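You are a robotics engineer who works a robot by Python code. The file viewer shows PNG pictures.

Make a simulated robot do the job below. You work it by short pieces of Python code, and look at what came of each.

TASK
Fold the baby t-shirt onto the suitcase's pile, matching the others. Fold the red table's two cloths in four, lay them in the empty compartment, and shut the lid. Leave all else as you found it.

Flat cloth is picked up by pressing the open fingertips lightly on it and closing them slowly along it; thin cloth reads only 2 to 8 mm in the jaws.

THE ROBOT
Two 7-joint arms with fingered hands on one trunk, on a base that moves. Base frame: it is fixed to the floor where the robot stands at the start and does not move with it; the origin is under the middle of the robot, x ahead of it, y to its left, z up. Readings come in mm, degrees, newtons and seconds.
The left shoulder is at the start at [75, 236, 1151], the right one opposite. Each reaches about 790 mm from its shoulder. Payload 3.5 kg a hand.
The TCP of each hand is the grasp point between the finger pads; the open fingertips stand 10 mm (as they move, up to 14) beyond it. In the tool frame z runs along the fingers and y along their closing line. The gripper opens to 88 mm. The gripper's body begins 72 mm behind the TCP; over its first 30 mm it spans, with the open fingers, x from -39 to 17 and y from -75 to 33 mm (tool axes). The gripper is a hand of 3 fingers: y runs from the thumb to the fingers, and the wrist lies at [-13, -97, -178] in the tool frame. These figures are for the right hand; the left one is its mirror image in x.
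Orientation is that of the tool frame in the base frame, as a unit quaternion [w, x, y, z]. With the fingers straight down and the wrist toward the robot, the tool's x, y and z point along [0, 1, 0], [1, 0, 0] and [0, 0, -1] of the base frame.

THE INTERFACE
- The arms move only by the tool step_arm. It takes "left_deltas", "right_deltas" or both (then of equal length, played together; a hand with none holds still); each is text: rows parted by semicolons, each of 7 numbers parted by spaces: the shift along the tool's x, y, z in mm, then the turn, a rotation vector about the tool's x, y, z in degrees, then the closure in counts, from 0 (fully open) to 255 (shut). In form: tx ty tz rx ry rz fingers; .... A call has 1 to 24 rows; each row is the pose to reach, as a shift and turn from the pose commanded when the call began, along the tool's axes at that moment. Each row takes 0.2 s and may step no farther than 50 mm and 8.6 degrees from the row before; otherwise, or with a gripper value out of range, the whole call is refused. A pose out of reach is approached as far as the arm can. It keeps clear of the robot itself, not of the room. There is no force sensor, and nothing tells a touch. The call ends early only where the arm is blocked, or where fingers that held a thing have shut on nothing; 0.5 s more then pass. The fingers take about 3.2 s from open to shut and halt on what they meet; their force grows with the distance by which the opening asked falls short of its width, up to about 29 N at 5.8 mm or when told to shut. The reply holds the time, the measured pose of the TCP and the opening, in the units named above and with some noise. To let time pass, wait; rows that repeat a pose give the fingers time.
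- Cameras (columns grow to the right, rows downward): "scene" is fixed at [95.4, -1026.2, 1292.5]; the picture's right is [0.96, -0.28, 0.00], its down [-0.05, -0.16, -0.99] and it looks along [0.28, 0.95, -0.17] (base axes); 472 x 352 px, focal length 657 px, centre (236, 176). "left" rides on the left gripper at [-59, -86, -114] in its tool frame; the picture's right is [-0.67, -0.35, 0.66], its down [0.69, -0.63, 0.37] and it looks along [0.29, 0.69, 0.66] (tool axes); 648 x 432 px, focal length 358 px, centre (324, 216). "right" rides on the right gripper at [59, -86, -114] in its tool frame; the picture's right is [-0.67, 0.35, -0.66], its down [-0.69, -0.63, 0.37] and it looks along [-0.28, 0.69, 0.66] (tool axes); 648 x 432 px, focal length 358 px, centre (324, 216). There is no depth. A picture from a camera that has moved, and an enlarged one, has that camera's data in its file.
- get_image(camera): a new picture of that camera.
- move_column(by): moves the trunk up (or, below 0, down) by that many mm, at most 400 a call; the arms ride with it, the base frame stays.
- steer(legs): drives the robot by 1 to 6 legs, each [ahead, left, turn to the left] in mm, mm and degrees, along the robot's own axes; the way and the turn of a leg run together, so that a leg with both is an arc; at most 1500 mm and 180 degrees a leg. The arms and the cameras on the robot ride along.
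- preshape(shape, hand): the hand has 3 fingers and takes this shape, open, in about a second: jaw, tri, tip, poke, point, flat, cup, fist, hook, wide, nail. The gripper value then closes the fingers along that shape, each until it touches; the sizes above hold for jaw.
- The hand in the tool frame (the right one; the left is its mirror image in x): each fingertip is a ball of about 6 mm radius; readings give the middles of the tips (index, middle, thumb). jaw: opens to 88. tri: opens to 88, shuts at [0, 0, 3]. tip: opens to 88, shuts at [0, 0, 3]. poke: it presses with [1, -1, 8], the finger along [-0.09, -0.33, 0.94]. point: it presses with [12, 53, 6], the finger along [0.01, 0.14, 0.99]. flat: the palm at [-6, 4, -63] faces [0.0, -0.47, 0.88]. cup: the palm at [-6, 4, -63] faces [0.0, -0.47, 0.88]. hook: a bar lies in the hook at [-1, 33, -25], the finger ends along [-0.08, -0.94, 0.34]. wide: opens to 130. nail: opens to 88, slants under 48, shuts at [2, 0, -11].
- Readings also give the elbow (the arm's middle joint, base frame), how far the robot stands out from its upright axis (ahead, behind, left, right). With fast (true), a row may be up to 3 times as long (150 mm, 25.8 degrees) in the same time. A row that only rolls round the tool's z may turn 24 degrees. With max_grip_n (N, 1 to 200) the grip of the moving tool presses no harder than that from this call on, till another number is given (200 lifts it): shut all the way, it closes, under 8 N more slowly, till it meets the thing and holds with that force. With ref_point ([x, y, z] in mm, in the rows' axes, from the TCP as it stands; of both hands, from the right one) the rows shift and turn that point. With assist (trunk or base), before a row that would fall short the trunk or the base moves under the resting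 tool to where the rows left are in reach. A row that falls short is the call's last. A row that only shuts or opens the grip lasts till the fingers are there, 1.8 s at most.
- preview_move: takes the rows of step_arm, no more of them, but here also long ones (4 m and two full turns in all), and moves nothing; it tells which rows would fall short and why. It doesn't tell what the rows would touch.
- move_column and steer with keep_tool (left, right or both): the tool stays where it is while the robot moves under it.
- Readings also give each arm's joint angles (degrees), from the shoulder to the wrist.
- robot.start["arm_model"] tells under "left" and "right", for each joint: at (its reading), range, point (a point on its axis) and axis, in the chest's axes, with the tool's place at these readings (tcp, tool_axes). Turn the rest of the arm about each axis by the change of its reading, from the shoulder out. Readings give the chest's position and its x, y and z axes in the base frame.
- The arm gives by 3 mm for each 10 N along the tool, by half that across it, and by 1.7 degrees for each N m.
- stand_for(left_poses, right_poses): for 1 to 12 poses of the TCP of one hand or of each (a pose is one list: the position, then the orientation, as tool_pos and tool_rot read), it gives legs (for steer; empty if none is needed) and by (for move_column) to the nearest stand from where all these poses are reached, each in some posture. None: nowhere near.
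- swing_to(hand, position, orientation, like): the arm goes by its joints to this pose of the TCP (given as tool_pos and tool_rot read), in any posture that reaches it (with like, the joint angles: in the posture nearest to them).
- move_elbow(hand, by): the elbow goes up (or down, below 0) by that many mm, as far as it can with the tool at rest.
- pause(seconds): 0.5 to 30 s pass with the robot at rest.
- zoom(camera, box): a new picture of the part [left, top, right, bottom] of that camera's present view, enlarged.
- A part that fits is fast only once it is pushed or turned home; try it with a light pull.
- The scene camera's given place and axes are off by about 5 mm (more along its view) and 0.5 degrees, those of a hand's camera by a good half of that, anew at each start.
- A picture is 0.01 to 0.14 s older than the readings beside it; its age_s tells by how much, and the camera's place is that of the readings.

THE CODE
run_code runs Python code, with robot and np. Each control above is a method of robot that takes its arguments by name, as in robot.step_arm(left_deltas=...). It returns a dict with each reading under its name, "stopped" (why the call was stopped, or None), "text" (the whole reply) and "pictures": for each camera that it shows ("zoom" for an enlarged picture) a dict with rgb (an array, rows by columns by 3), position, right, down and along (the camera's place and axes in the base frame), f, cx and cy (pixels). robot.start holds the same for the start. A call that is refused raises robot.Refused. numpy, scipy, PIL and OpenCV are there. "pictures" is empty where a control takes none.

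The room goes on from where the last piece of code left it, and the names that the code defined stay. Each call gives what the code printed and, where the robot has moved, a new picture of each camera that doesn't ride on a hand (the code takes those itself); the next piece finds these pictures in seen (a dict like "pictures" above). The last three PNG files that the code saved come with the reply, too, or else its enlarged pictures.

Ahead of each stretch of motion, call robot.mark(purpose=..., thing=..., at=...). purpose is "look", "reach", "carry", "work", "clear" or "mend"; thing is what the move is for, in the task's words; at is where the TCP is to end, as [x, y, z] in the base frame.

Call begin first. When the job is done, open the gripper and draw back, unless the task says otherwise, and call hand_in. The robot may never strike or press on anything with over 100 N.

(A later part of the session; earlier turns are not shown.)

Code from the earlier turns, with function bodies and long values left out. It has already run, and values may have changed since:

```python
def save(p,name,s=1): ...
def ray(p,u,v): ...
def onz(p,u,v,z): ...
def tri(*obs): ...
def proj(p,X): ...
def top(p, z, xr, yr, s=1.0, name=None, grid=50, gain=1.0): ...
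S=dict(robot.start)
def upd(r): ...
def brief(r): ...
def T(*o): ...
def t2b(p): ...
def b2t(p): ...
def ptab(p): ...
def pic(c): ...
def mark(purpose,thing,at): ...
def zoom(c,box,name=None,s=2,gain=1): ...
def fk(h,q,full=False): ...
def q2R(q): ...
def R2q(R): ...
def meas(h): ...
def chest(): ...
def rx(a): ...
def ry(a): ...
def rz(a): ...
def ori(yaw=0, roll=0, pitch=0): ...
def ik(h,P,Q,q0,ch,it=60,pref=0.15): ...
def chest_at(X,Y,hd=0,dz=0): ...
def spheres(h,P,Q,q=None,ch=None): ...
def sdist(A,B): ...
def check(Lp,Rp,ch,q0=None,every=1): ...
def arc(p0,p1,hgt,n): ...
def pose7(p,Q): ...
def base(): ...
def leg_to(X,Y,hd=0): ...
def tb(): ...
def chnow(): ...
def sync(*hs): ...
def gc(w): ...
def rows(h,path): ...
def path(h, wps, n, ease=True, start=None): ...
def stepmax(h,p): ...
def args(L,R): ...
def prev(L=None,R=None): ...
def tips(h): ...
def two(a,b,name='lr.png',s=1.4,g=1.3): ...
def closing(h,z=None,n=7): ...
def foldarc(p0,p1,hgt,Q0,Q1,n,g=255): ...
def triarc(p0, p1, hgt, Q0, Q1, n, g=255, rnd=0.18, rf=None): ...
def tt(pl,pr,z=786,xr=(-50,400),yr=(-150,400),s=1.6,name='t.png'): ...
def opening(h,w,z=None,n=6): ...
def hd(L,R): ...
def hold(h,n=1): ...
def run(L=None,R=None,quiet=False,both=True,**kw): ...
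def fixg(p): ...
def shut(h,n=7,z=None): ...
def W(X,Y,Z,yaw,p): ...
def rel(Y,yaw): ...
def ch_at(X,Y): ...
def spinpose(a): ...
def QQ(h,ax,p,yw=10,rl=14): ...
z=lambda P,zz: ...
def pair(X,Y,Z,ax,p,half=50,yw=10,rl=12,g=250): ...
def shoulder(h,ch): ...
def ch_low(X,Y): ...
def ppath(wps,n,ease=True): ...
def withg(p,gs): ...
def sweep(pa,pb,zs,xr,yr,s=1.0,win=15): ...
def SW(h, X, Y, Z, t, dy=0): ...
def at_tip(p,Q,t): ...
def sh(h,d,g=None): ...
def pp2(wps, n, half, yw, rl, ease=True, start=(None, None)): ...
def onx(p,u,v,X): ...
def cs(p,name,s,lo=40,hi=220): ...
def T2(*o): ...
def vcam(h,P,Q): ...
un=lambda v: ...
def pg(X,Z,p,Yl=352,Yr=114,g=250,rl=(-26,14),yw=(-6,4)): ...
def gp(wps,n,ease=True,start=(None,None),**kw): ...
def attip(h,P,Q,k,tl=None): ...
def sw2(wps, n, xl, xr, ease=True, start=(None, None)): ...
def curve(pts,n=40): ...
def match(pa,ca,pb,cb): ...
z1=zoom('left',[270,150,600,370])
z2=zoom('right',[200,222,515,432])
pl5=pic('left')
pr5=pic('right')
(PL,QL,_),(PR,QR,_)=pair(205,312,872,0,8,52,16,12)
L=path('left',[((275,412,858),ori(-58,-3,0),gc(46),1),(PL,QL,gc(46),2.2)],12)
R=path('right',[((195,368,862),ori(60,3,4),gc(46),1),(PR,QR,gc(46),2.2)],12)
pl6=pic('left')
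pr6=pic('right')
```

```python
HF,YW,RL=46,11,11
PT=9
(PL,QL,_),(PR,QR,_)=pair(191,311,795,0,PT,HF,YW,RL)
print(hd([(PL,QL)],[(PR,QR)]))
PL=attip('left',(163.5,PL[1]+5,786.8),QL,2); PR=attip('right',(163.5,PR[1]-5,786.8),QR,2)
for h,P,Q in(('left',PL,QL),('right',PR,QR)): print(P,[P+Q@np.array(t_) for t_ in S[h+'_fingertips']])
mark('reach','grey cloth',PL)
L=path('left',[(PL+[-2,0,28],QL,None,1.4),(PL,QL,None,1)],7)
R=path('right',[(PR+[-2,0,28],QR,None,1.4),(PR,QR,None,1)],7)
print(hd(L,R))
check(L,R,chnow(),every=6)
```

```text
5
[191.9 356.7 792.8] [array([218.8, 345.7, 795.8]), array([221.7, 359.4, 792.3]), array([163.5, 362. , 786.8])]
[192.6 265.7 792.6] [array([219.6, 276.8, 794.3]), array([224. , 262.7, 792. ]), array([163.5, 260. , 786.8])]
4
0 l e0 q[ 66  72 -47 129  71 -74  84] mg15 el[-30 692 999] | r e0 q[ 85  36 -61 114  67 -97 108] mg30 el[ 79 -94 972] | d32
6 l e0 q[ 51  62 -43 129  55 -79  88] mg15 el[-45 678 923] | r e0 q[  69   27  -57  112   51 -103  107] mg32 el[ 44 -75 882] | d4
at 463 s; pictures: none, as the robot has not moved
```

```python
HF,YW,RL=45,15,11
(PL,QL,_),(PR,QR,_)=pair(191,311,795,0,PT,HF,YW,RL)
PL=attip('left',(163.5,PL[1]+7,786.8),QL,2); PR=attip('right',(163.5,PR[1]-7,786.8),QR,2)
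mark('reach','grey cloth',PL)
L=path('left',[(PL+[-2,0,28],QL,None,1.4),(PL,QL,None,1)],7)
R=path('right',[(PR+[-2,0,28],QR,None,1.4),(PR,QR,None,1)],7)
print(hd(L,R),PL,PR)
assert hd(L,R)>=10
run(L,R)
print(tips('left'),tips('right'))
pl6=pic('left');pr6=pic('right')
cs(pl6,'a.png',2,10,200);cs(pr6,'b.png',2,20,240)
```

```text
16 [191.5 355.7 792.7] [192.1 266.8 792.6]
stopped: None t 464.9 base [-327.5  212.5   -0.2] chest [-269.   214.1 1046.5] [-132.0, 323.0]
  left [190.6 355.2 794.2] yaw,roll,pitch [-15.4  -8.8   8.4] gap 44.5 elb [-41.4 685.5 959. ] j [ 57  67 -51 128  55 -70  86]
  right [190.7 266.4 794.3] yaw,roll,pitch [15.2  8.7  8.6] gap 45.6 elb [ 60.  -89.3 930. ] j [ 77  32 -66 112  54 -94 108]
   err left [-1.  -0.5  1.5]   err right [-1.5 -0.4  1.7]
[[216.5 342.2 797. ]
 [220.5 355.7 793.6]
 [163.3 363.3 787.7]] [[216.8 279.2 795.8]
 [222.3 265.5 793.6]
 [162.  258.6 788.6]]
at 465 s; pictures: scene, a.png, b.png
```

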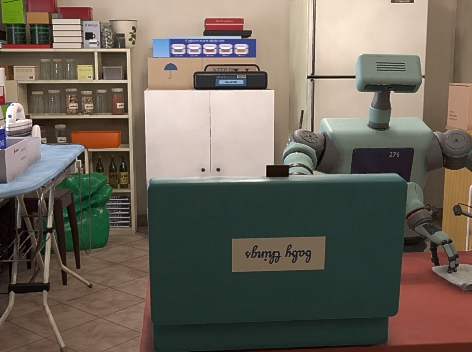

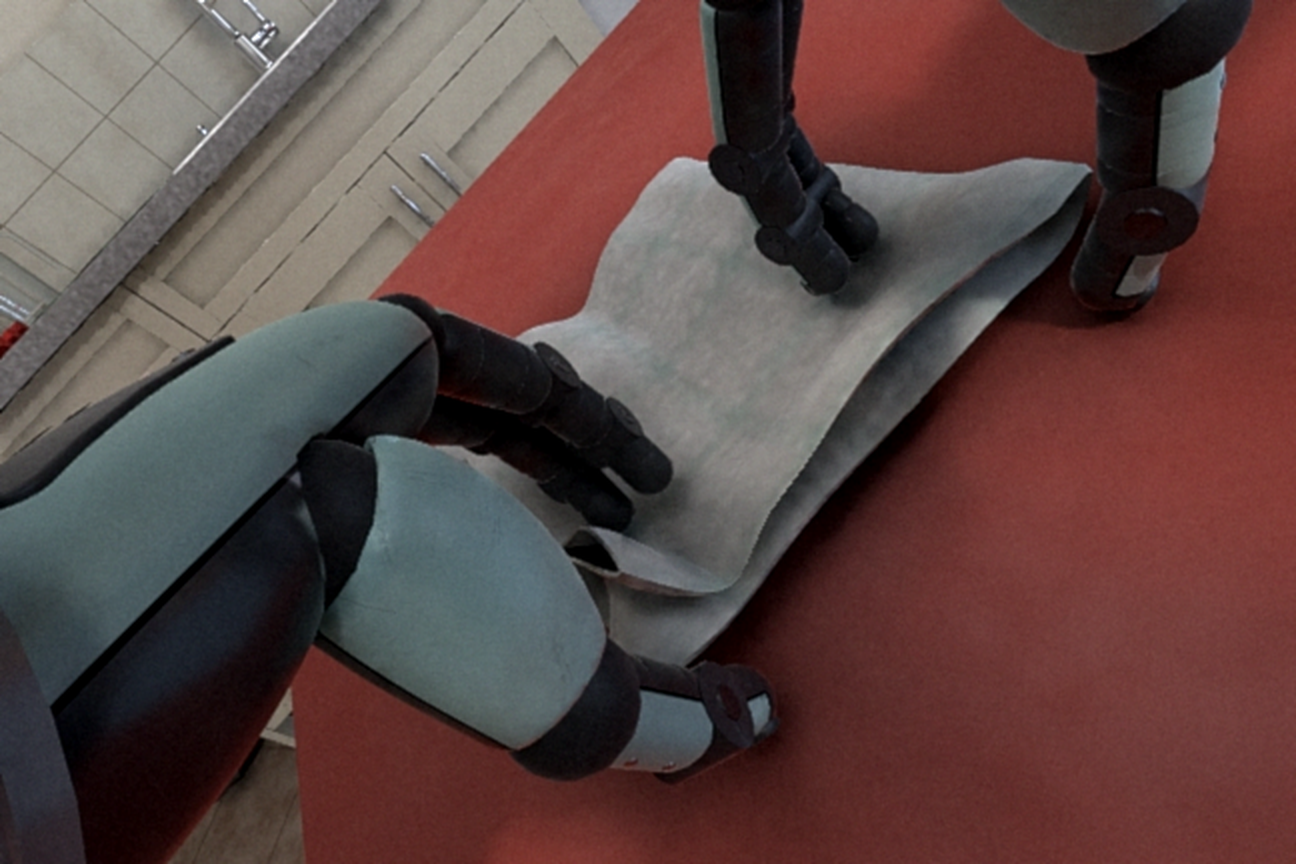

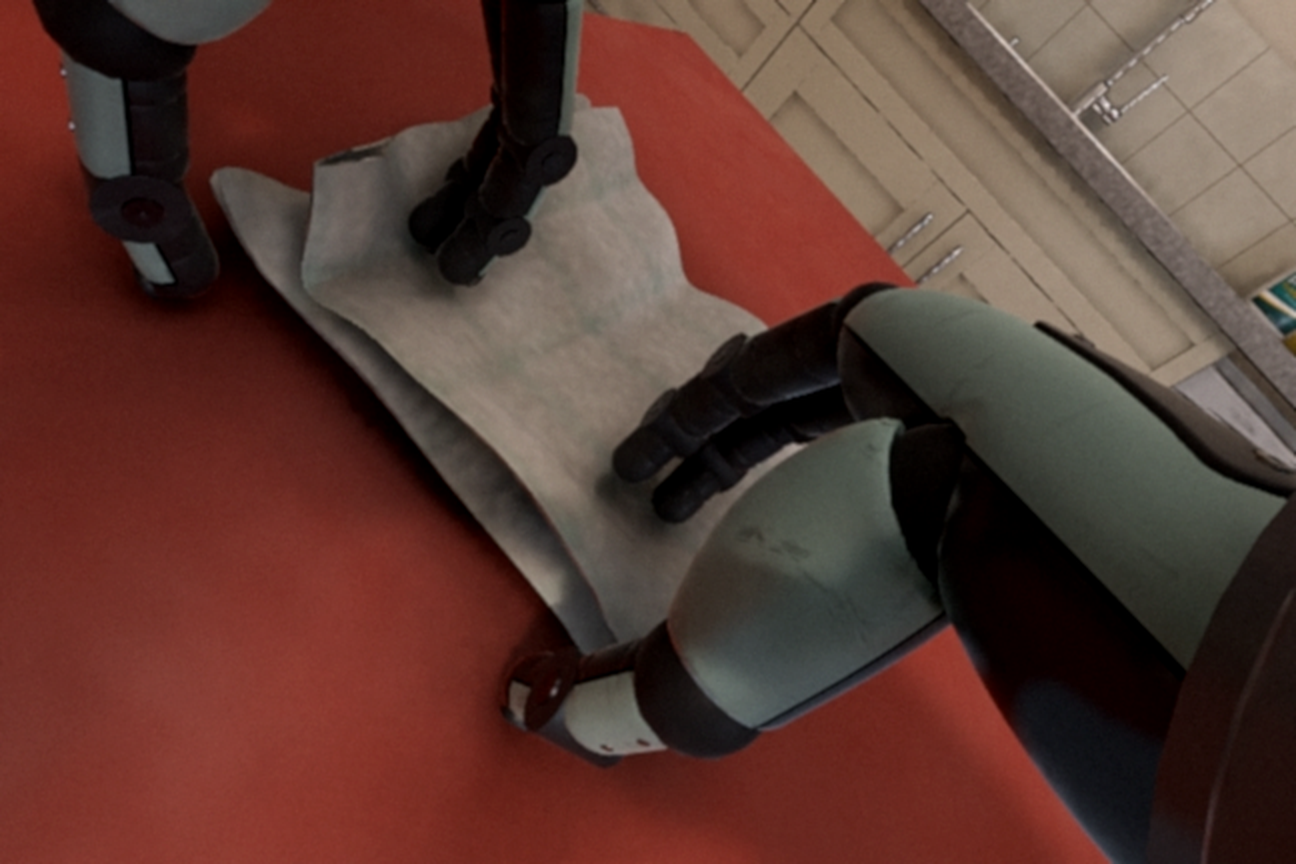

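```python
mark('work','grey cloth',(204,311,793))
def gripseq(h,Y0,sg):
    out=[]
    for w_,p_,xt in [(39,10,170),(32,12,177),(25,14,184),(19,16,189),(14,17,192)]:
        Q=QQ(h,0,p_,YW,RL); P=attip(h,(xt,Y0+sg*(-(xt-163)*0.2),786.6),Q,2,(0,-(w_/2+6),3)); out.append((P,Q,gc(w_)))
    return out+[(P,Q,250)]*5
L=gripseq('left',363,1);R=gripseq('right',259,-1)
print([l[0] for l in L[:5]],hd(L,R))
run(L,R,max_grip_n=10)
print(tips('left'),tips('right'))
pl6=pic('left');pr6=pic('right')
cs(pl6,'a.png',2,10,200);cs(pr6,'b.png',2,20,240)
```

```text
[array([193.9, 355.6, 793.8]), array([197.3, 355.1, 793.9]), array([200.8, 354.6, 793.8]), array([202.7, 354.3, 793.6]), array([203.3, 354.4, 793.1])] 14
stopped: None t 467.8 base [-327.5  212.5   -0.2] chest [-268.   214.2 1046.2] [-132.0, 323.0]
  left [203.2 353.3 793.7] yaw,roll,pitch [-15.6  -6.5  16.4] gap 8.0 elb [-49.  683.  940.1] j [ 53  65 -50 129  42 -69  88]
  right [202.6 267.  793.5] yaw,roll,pitch [15.8  6.5 16.2] gap 7.2 elb [ 56. -90. 920.] j [ 75  32 -68 113  43 -93 108]
   err left [-0.1 -1.1  0.6]   err right [-0.7 -0.6  0.4]
[[210.4 345.9 793.5]
 [216.4 358.8 792.4]
 [198.2 353.1 791.8]] [[209.7 274.4 794.5]
 [214.2 260.2 792.5]
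 [199.4 266.6 791.5]]
at 468 s; pictures: scene, a.png, b.png
```

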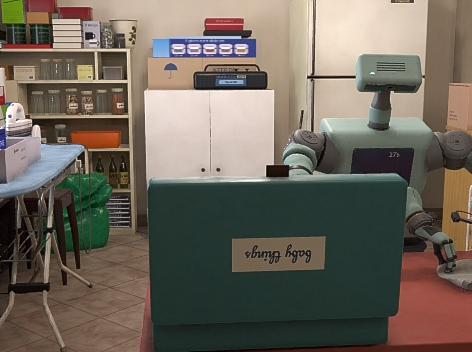

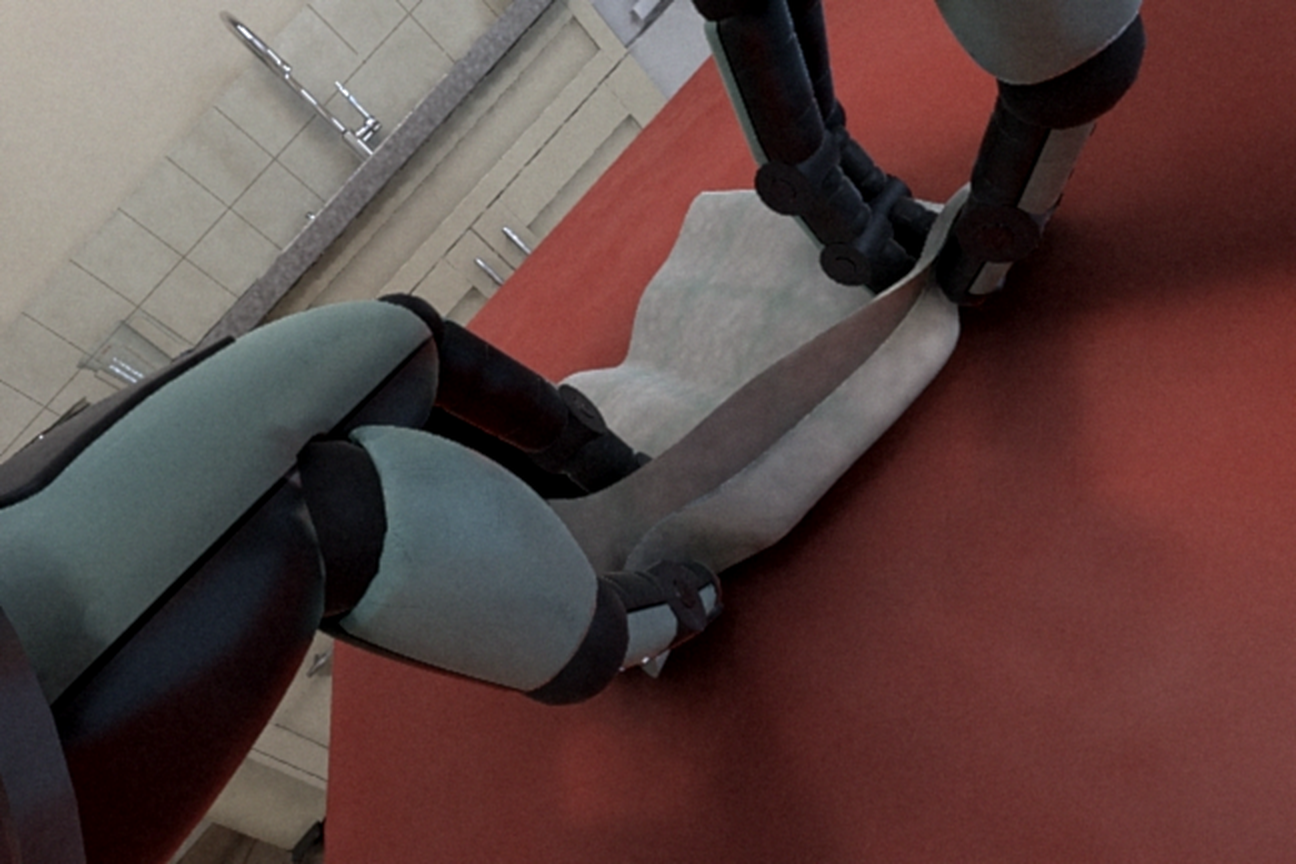

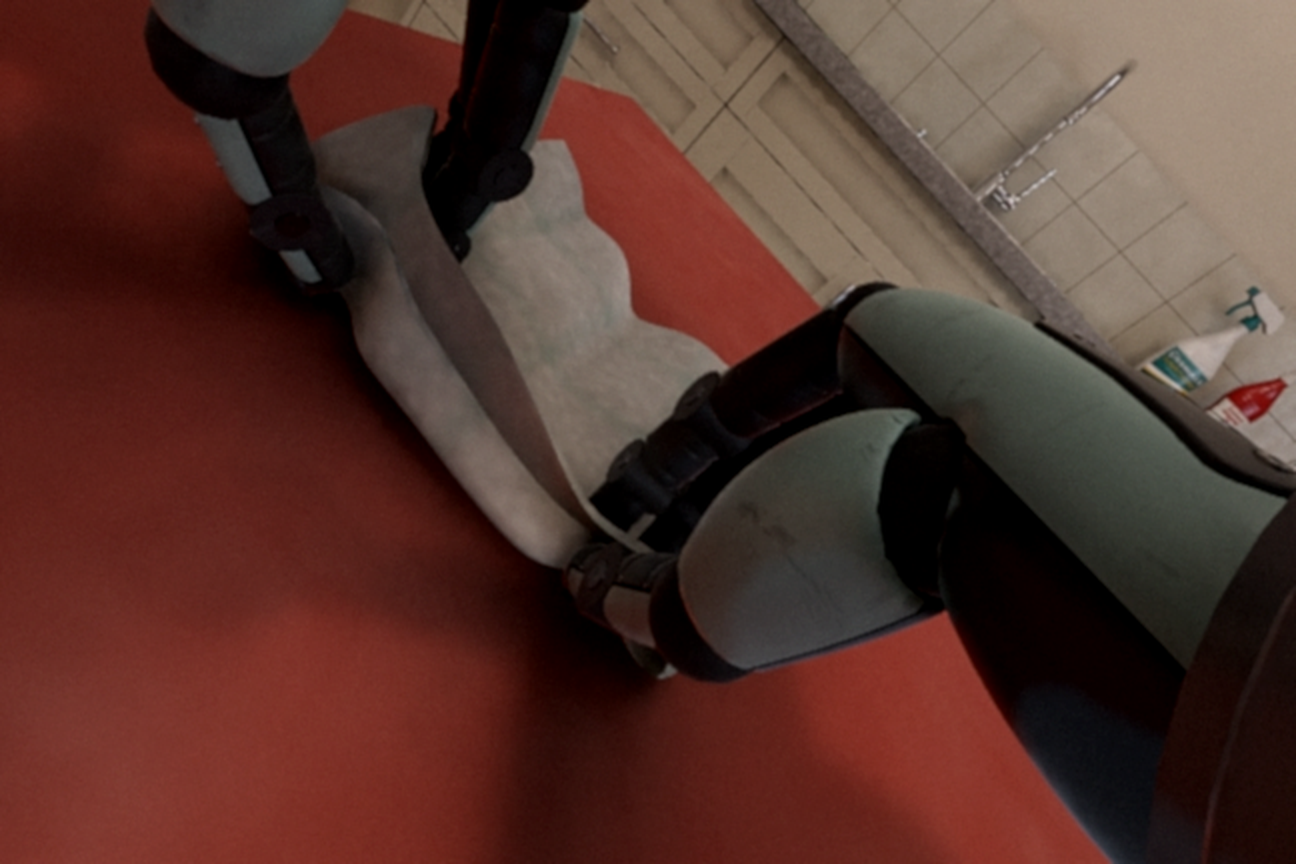

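```python
mark('carry','grey cloth',(218,348,835))
HF=43.7
L,R=pp2([(206,310,808,0,17,250,1),(220,306,836,0,17,250,1.3)],6,HF,YW,RL)
run(L,R)
z1=zoom('left',[250,70,560,380]); cs(z1,'a.png',2,10,170)
z2=zoom('right',[90,50,400,380]); cs(z2,'b.png',2,10,190)
z3=zoom('scene',[392,235,472,295]); cs(z3,'c.png',2,0,255)
```

```text
stopped: None t 469.6 base [-327.5  212.5   -0.2] chest [-267.7  214.2 1046.5] [-132.0, 323.0]
  left [219.8 349.  836.4] yaw,roll,pitch [-15.6  -6.5  16.4] gap 8.0 elb [-31.  679.4 967. ] j [ 61  66 -49 128  51 -72  88]
  right [219.2 262.1 835.9] yaw,roll,pitch [15.7  6.5 16.1] gap 6.5 elb [ 65.8 -93.2 948. ] j [ 80  34 -64 113  50 -94 106]
   err left [-0.2 -0.7  0.4]   err right [-0.8 -0.2 -0.1]
at 470 s; pictures: scene, a.png, b.png, c.png
```

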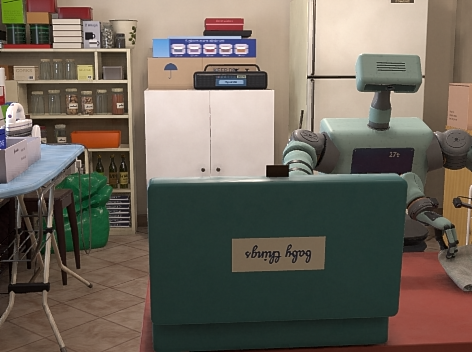

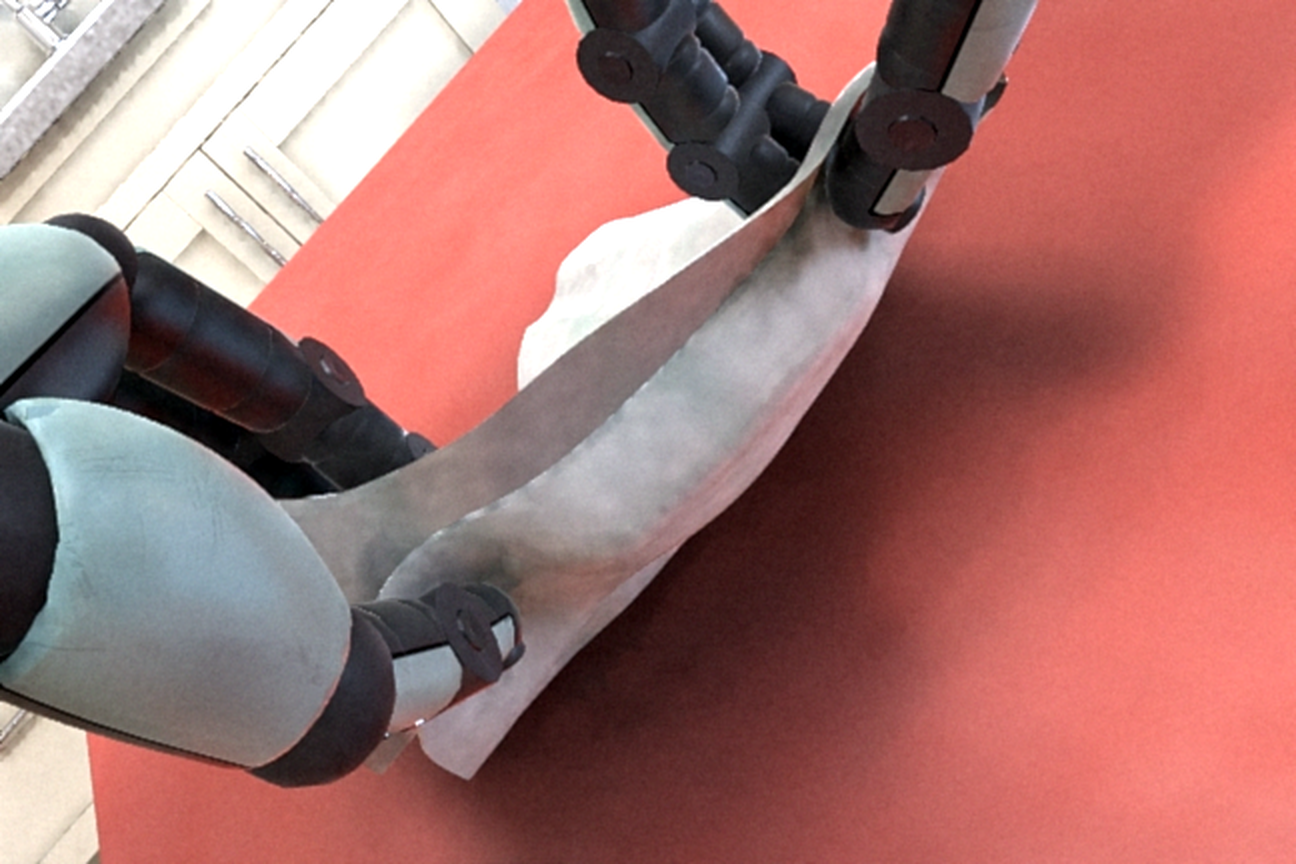

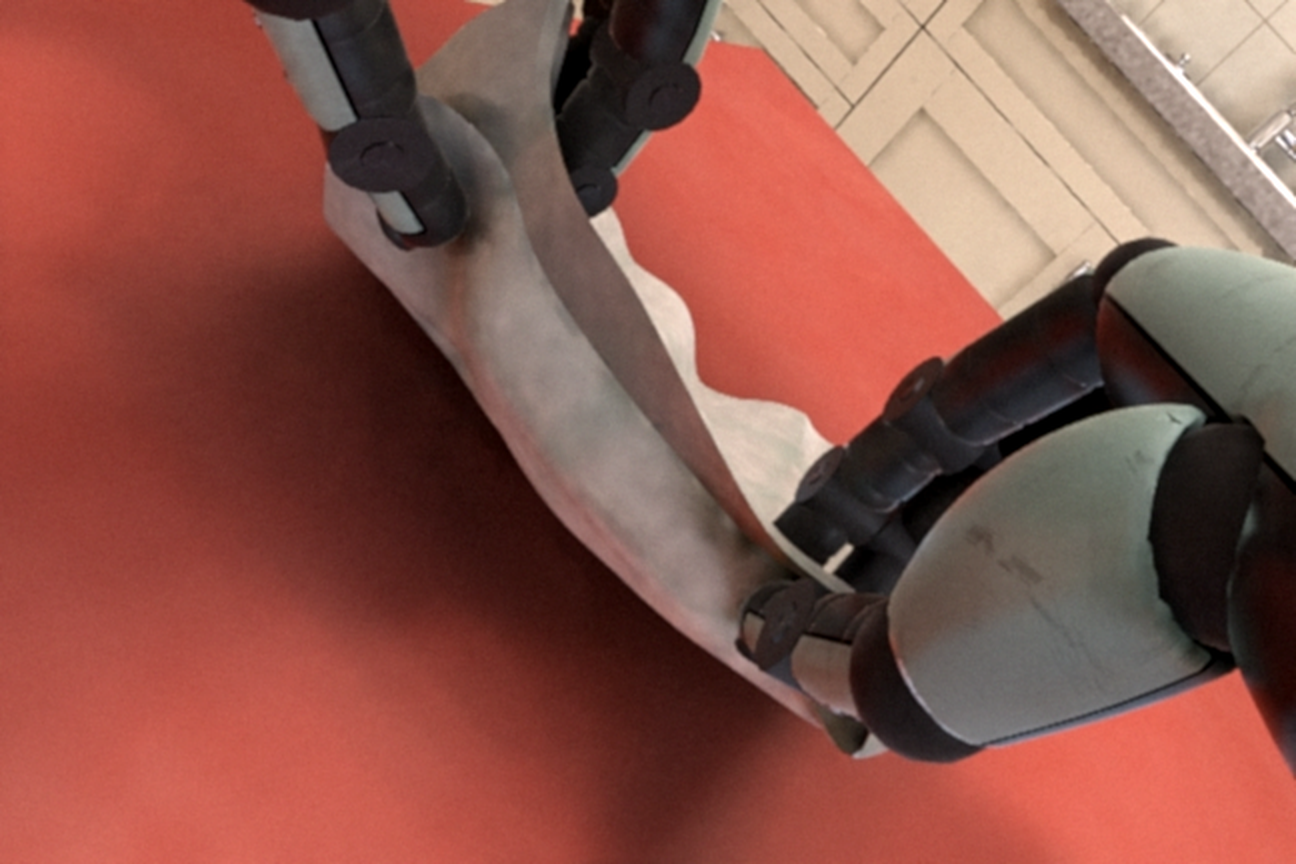

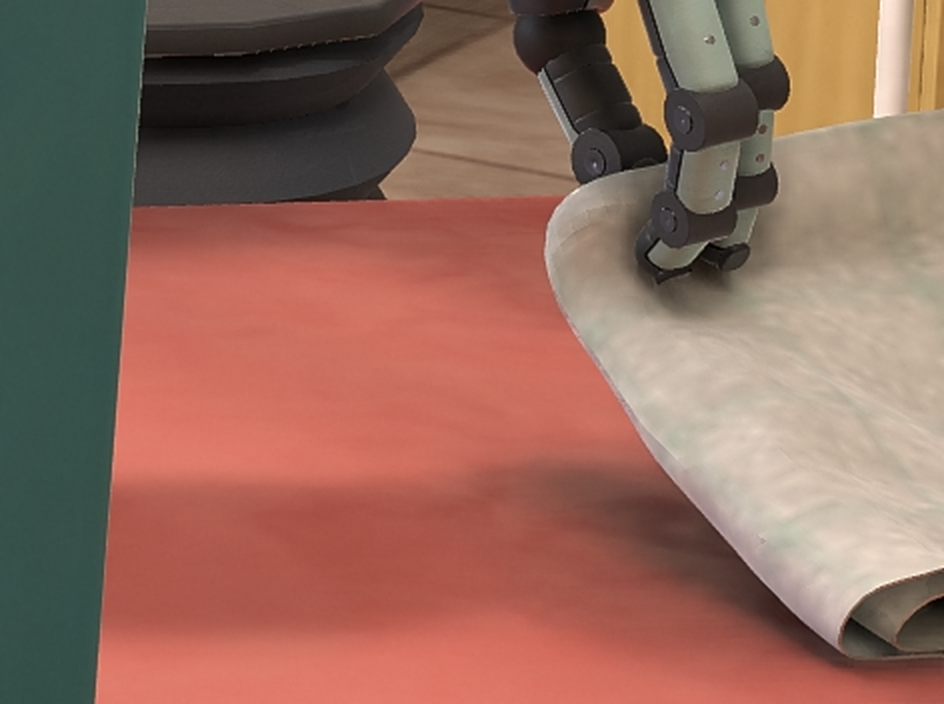

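```python
mark('carry','grey cloth',(340,256,1010))
L,R=pp2([(258,298,885,0,18,250,1),(298,272,945,0,21,250,1.1),(345,213,1010,0,26,250,1.5)],14,HF,YW,RL)
print(stepmax('left',L),hd(L,R)); prev(L,R)
run(L,R)
pl7=pic('left');pr7=pic('right')
cs(pl7,'a.png',2,10,200);cs(pr7,'b.png',2,20,240)
z3=zoom('scene',[352,170,472,300]); cs(z3,'c.png',2,0,255)
```

```text
(np.float64(24.177420556614436), np.float64(1.0832115427463929)) 14
every row is in reach
left fingertips at the last pose, as now bent (base frame): [[987.0, 199.0, 1012.0], [1000.0, 192.0, 1010.0], [996.0, 208.0, 1007.0]]
right fingertips at the last pose, as now bent (base frame): [[916.0, 213.0, 1011.0], [902.0, 211.0, 1011.0], [911.0, 224.0, 1007.0]]
stopped: None t 472.9 base [-327.5  212.5   -0.2] chest [-267.1  213.4 1046.7] [-132.0, 323.0]
  left [ 344.6  255.2 1010.7] yaw,roll,pitch [-16.6  -3.7  24.8] gap 8.0 elb [  69.   567.3 1038. ] j [ 91  47 -49  99  65 -80  77]
  right [ 345.   168.9 1009.5] yaw,roll,pitch [16.7  3.5 24.9] gap 6.5 elb [  66.6 -145.  1047. ] j [ 93  49 -52  99  65 -78  78]
   err left [-0.4 -1.5  0.7]   err right [-0.  -0.4 -0.5]
at 475 s; pictures: scene, a.png, b.png, c.png
```

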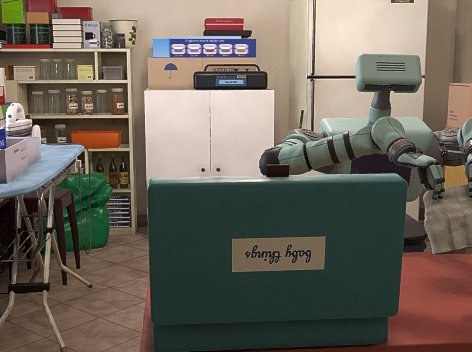

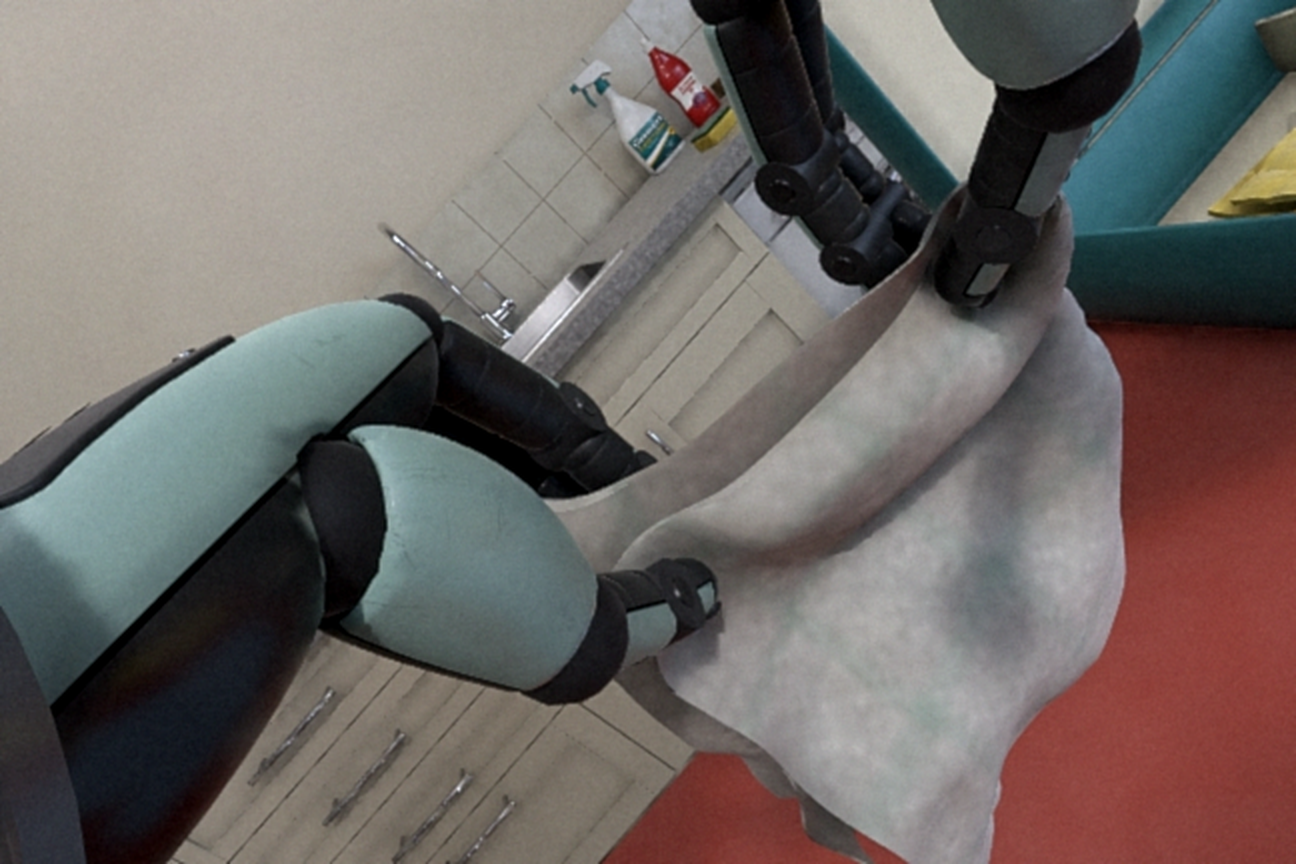

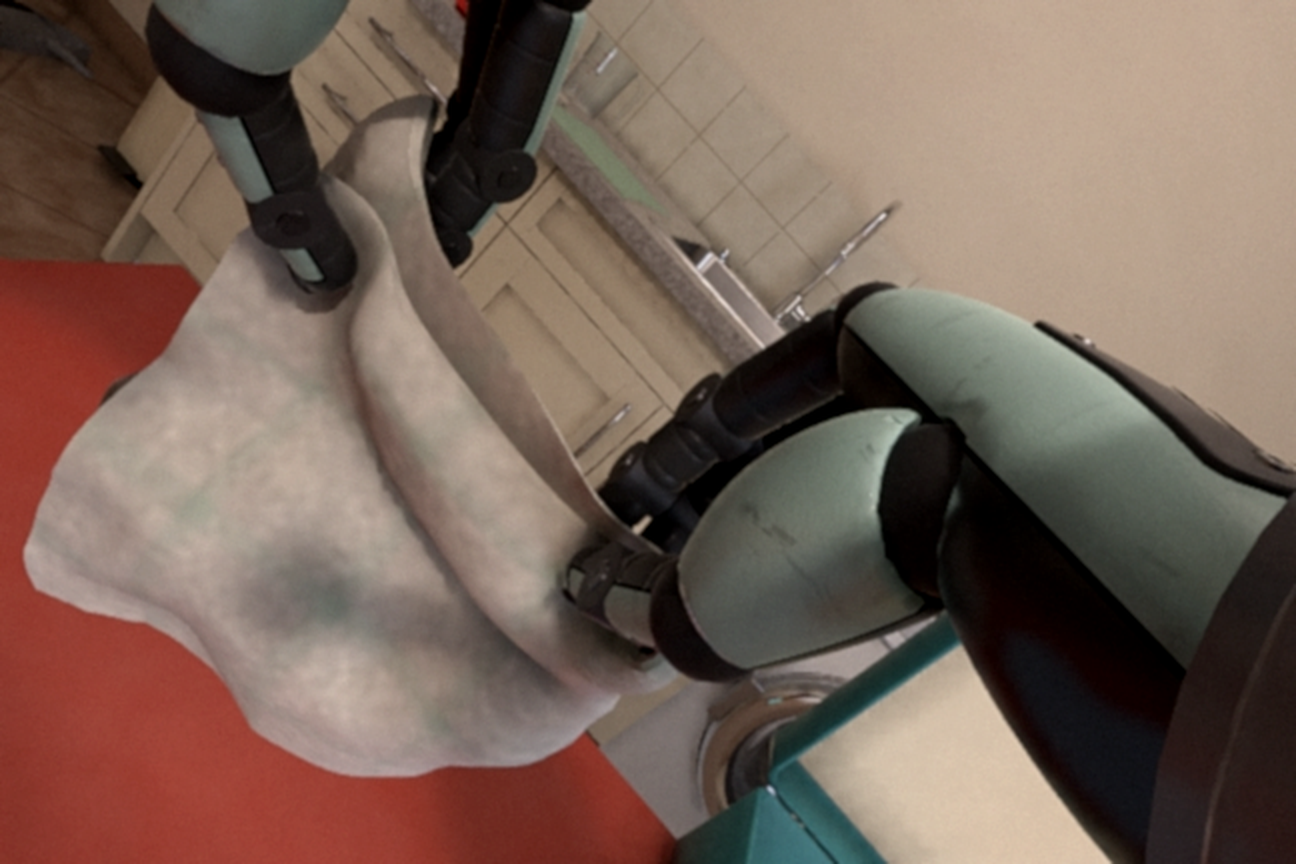

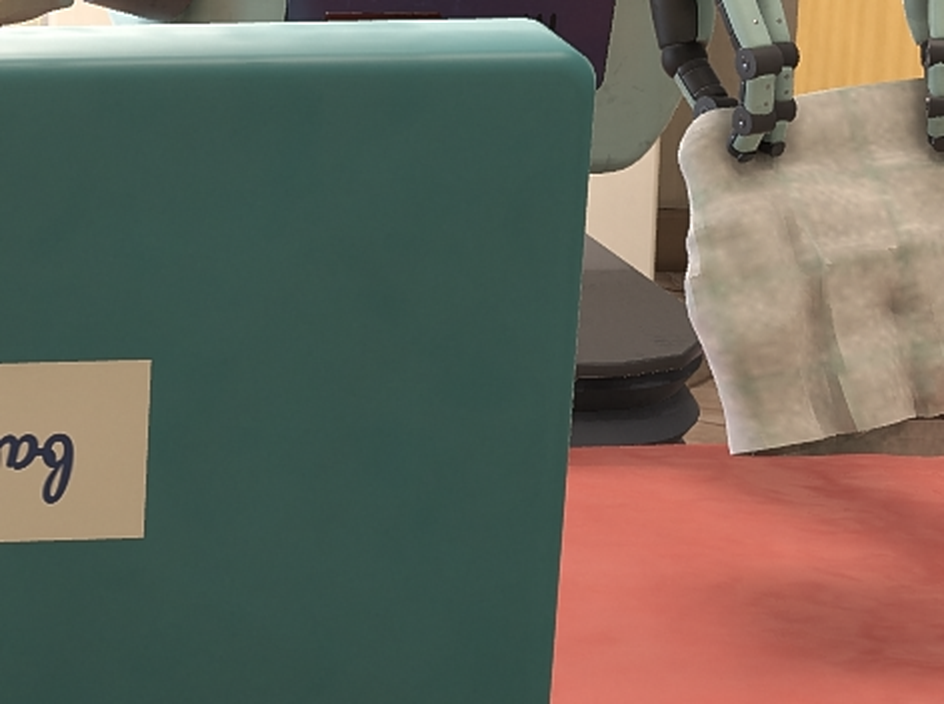

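```python
mark('carry','grey cloth',(402,-82,1010))
r=robot.steer(legs=[leg_to(-268,-124,0)]); upd(r); print(r['stopped'],base()); sync()
print(meas('left')[0],meas('right')[0],S['left_opening'] if 'left_opening' in S else '')
pl7=pic('left');pr7=pic('right')
cs(pl7,'a.png',2,10,200);cs(pr7,'b.png',2,20,240)
```

```text
None (np.float64(-259.234304069897), np.float64(-120.79940228906837), np.float64(0.30000000000001137))
[ 405.2  -73.9 1010.2] [ 405.4 -160.2 1010.1]
at 477 s; pictures: scene, a.png, b.png
```

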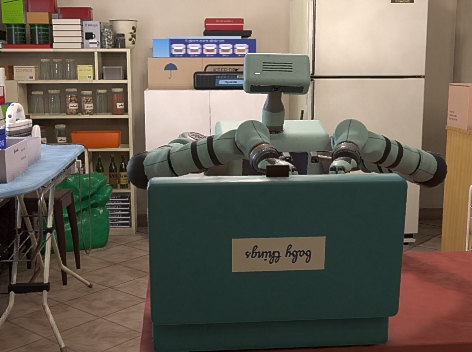

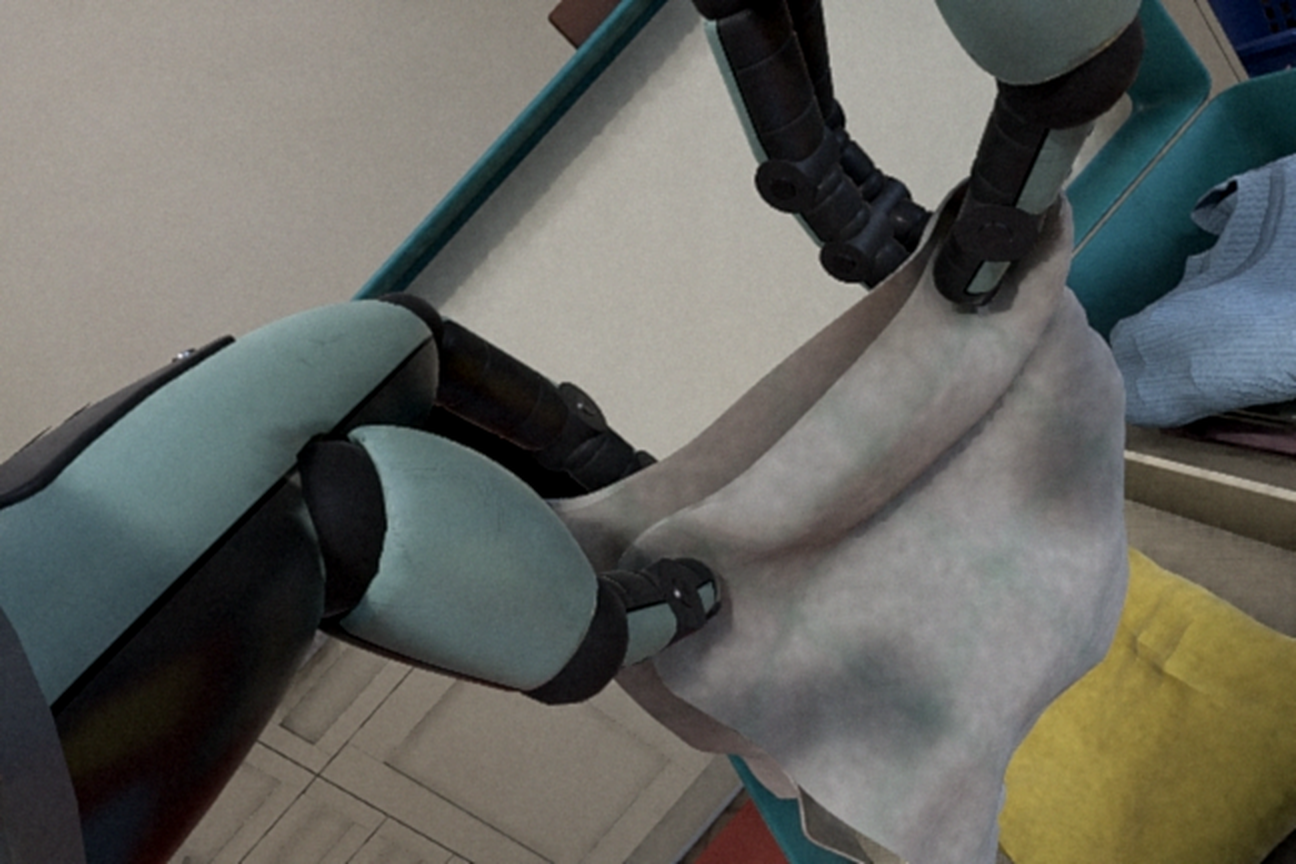

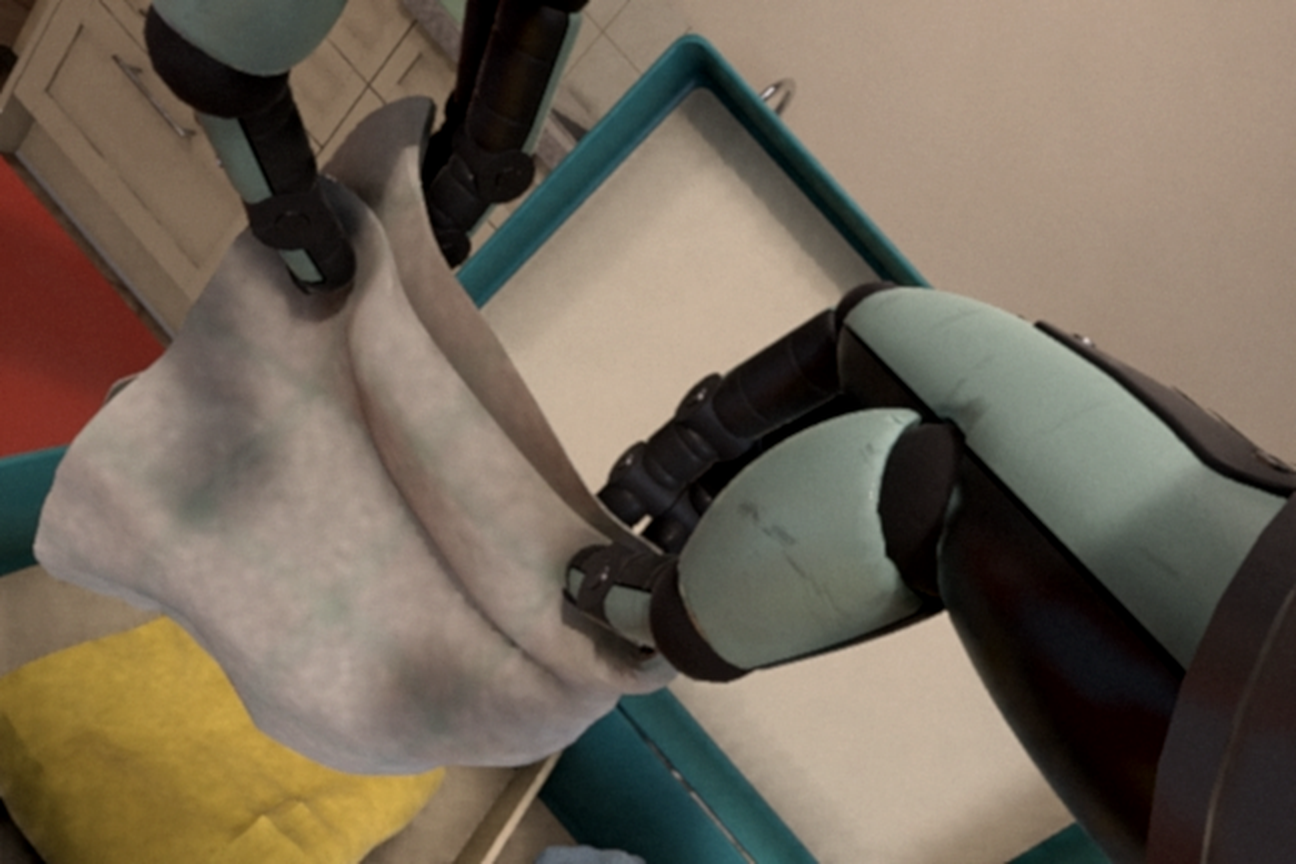

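```python
match(pr7,[(100,595),(160,612),(210,660),(250,720),(300,755),(350,772)],pl7,[(995,860),(1000,800),(1005,770),(1025,725),(1050,700),(1105,655),(1125,570),(1125,450)])
for uv in [(443,772),(165,618),(0,680)]: print(onz(pr7,uv[0]/2,uv[1]/2,803))
for uv in [(1130,550),(1290,635)]: print(onz(pl7,uv[0]/2,uv[1]/2,805))
print(onz(pl7,1128/2,457/2,828),onz(pr7,555/2,758/2,828))
print(robot.get_image(camera='left')['text'][:600])
```

```text
(100, 595) (array([405. , -76.4, 885.2]), [0.0, 0.0]) [997.5 829.6]
(160, 612) (array([408. , -90.8, 894.3]), [0.0, 0.0]) [1006.9  765.7]
(210, 660) (array([ 443.1, -100. ,  850.9]), [0.0, 0.0]) [1017.7  741.3]
(250, 720) (array([627.3, -97.7, 601.8]), [0.0, 0.0]) [1008.4  762.2]
(300, 755) (array([ 423.7, -144.6,  879.5]), [0.1, 0.1]) [1113.2  620.2]
(350, 772) (array([ 422.9, -158. ,  891.4]), [0.0, 0.0]) [1125.   564.4]
[ 531.8 -192.6  803. ]
[476.5 -65.4 803. ]
[420.  -60.2 803. ]
[ 496.  -196.7  805. ]
[ 429.5 -189.3  805. ]
[ 507.1 -227.6  828. ] [ 566.  -227.6  828. ]
taken
at 477 s; pictures: none, as the robot has not moved
```

```python
mark('carry','grey cloth',(431,-81,832))
L,R=pp2([(480,-122,995,0,32,250,1.3),(530,-125,950,0,37,250,1.5),(520,-125,922,0,35,250,0.9),(491,-125,888,0,28,250,1.1),(458,-125,857,0,19,250,1.1),(432,-125,833,0,12,250,1.1)],22,HF,YW,RL)
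print(stepmax('left',L),hd(L,R)); prev(L,R)
check(L,R,chnow(),every=7)
for i,l in enumerate(L): print(i,l[0],end='; ')
```

```text
(np.float64(19.45869577042156), np.float64(3.015101940859161)) 14
every row is in reach
left fingertips at the last pose, as now bent (base frame): [[639.0, 177.0, 833.0], [652.0, 169.0, 830.0], [648.0, 186.0, 831.0]]
right fingertips at the last pose, as now bent (base frame): [[567.0, 190.0, 832.0], [553.0, 189.0, 831.0], [562.0, 202.0, 831.0]]
0 l e0 q[ 91  46 -49  96  63 -77  75] mg48 el[ 134  232 1032] | r e0 q[ 92  48 -51  96  64 -76  76] mg48 el[ 135 -472 1040] | d14
7 l e0 q[ 89  34 -49  69  44 -51  57] mg57 el[ 147  178 1000] | r e0 q[ 89  37 -50  71  45 -51  57] mg60 el[ 147 -427 1002] | d14
14 l e0 q[ 80  34 -47  76  47 -58  60] mg57 el[133 189 952] | r e0 q[ 79  36 -48  77  47 -57  60] mg59 el[ 132 -438  954] | d14
21 l e0 q[ 77  35 -48  81  59 -69  63] mg58 el[126 199 940] | r e0 q[ 76  37 -48  83  60 -69  63] mg60 el[ 125 -448  942] | d14
0 [ 416.2  -74.6 1009.4]; 1 [ 429.4  -75.3 1007.9]; 2 [ 444.1  -76.2 1005.4]; 3 [ 459.7  -77.1 1001.7]; 4 [475.  -78.  996.9]; 5 [489.9 -78.9 990.5]; 6 [506.2 -79.9 980.4]; 7 [520.9 -80.7 967.6]; 8 [529.4 -81.3 954.1]; 9 [528.6 -81.3 941.3]; 10 [523.1 -81.3 928.2]; 11 [515.9 -81.3 915.2]; 12 [504.9 -81.3 902.3]; 13 [493.  -81.3 890.1]; 14 [481.7 -81.3 878.7]; 15 [470.3 -81.3 868.2]; 16 [460.3 -81.3 859.2]; 17 [452.3 -81.3 851.7]; 18 [445.5 -81.3 845.4]; 19 [439.9 -81.3 840.2]; 20 [435.4 -81.3 836.1]; 21 [432.  -81.3 833. ];
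at 477 s; pictures: scene
```

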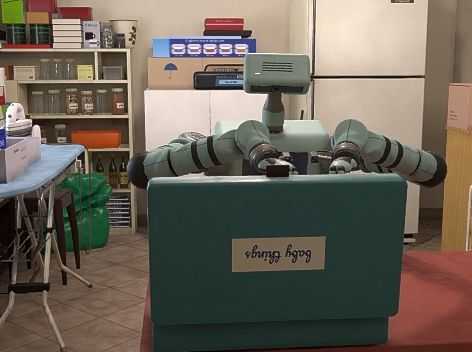

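```python
run(L[:13],R[:13])
pl7=pic('left');pr7=pic('right')
cs(pl7,'a.png',2,5,180);cs(pr7,'b.png',2,10,220)
```

```text
stopped: None t 480.2 base [-259.2 -120.8    0.3] chest [-205.9 -121.1 1046.9] [-132.0, 322.0]
  left [505.4 -82.8 901.9] yaw,roll,pitch [-17.5  -1.8  30. ] gap 8.0 elb [134.7 183.8 975. ] j [ 84  34 -51  72  41 -51  61]
  right [ 505.8 -169.8  901.9] yaw,roll,pitch [17.3  2.1 30. ] gap 6.5 elb [ 135.3 -438.3  984. ] j [ 84  38 -55  74  42 -49  63]
   err left [ 0.4 -1.5 -0.4]   err right [ 0.9 -1.1 -0.4]
at 480 s; pictures: scene, a.png, b.png
```

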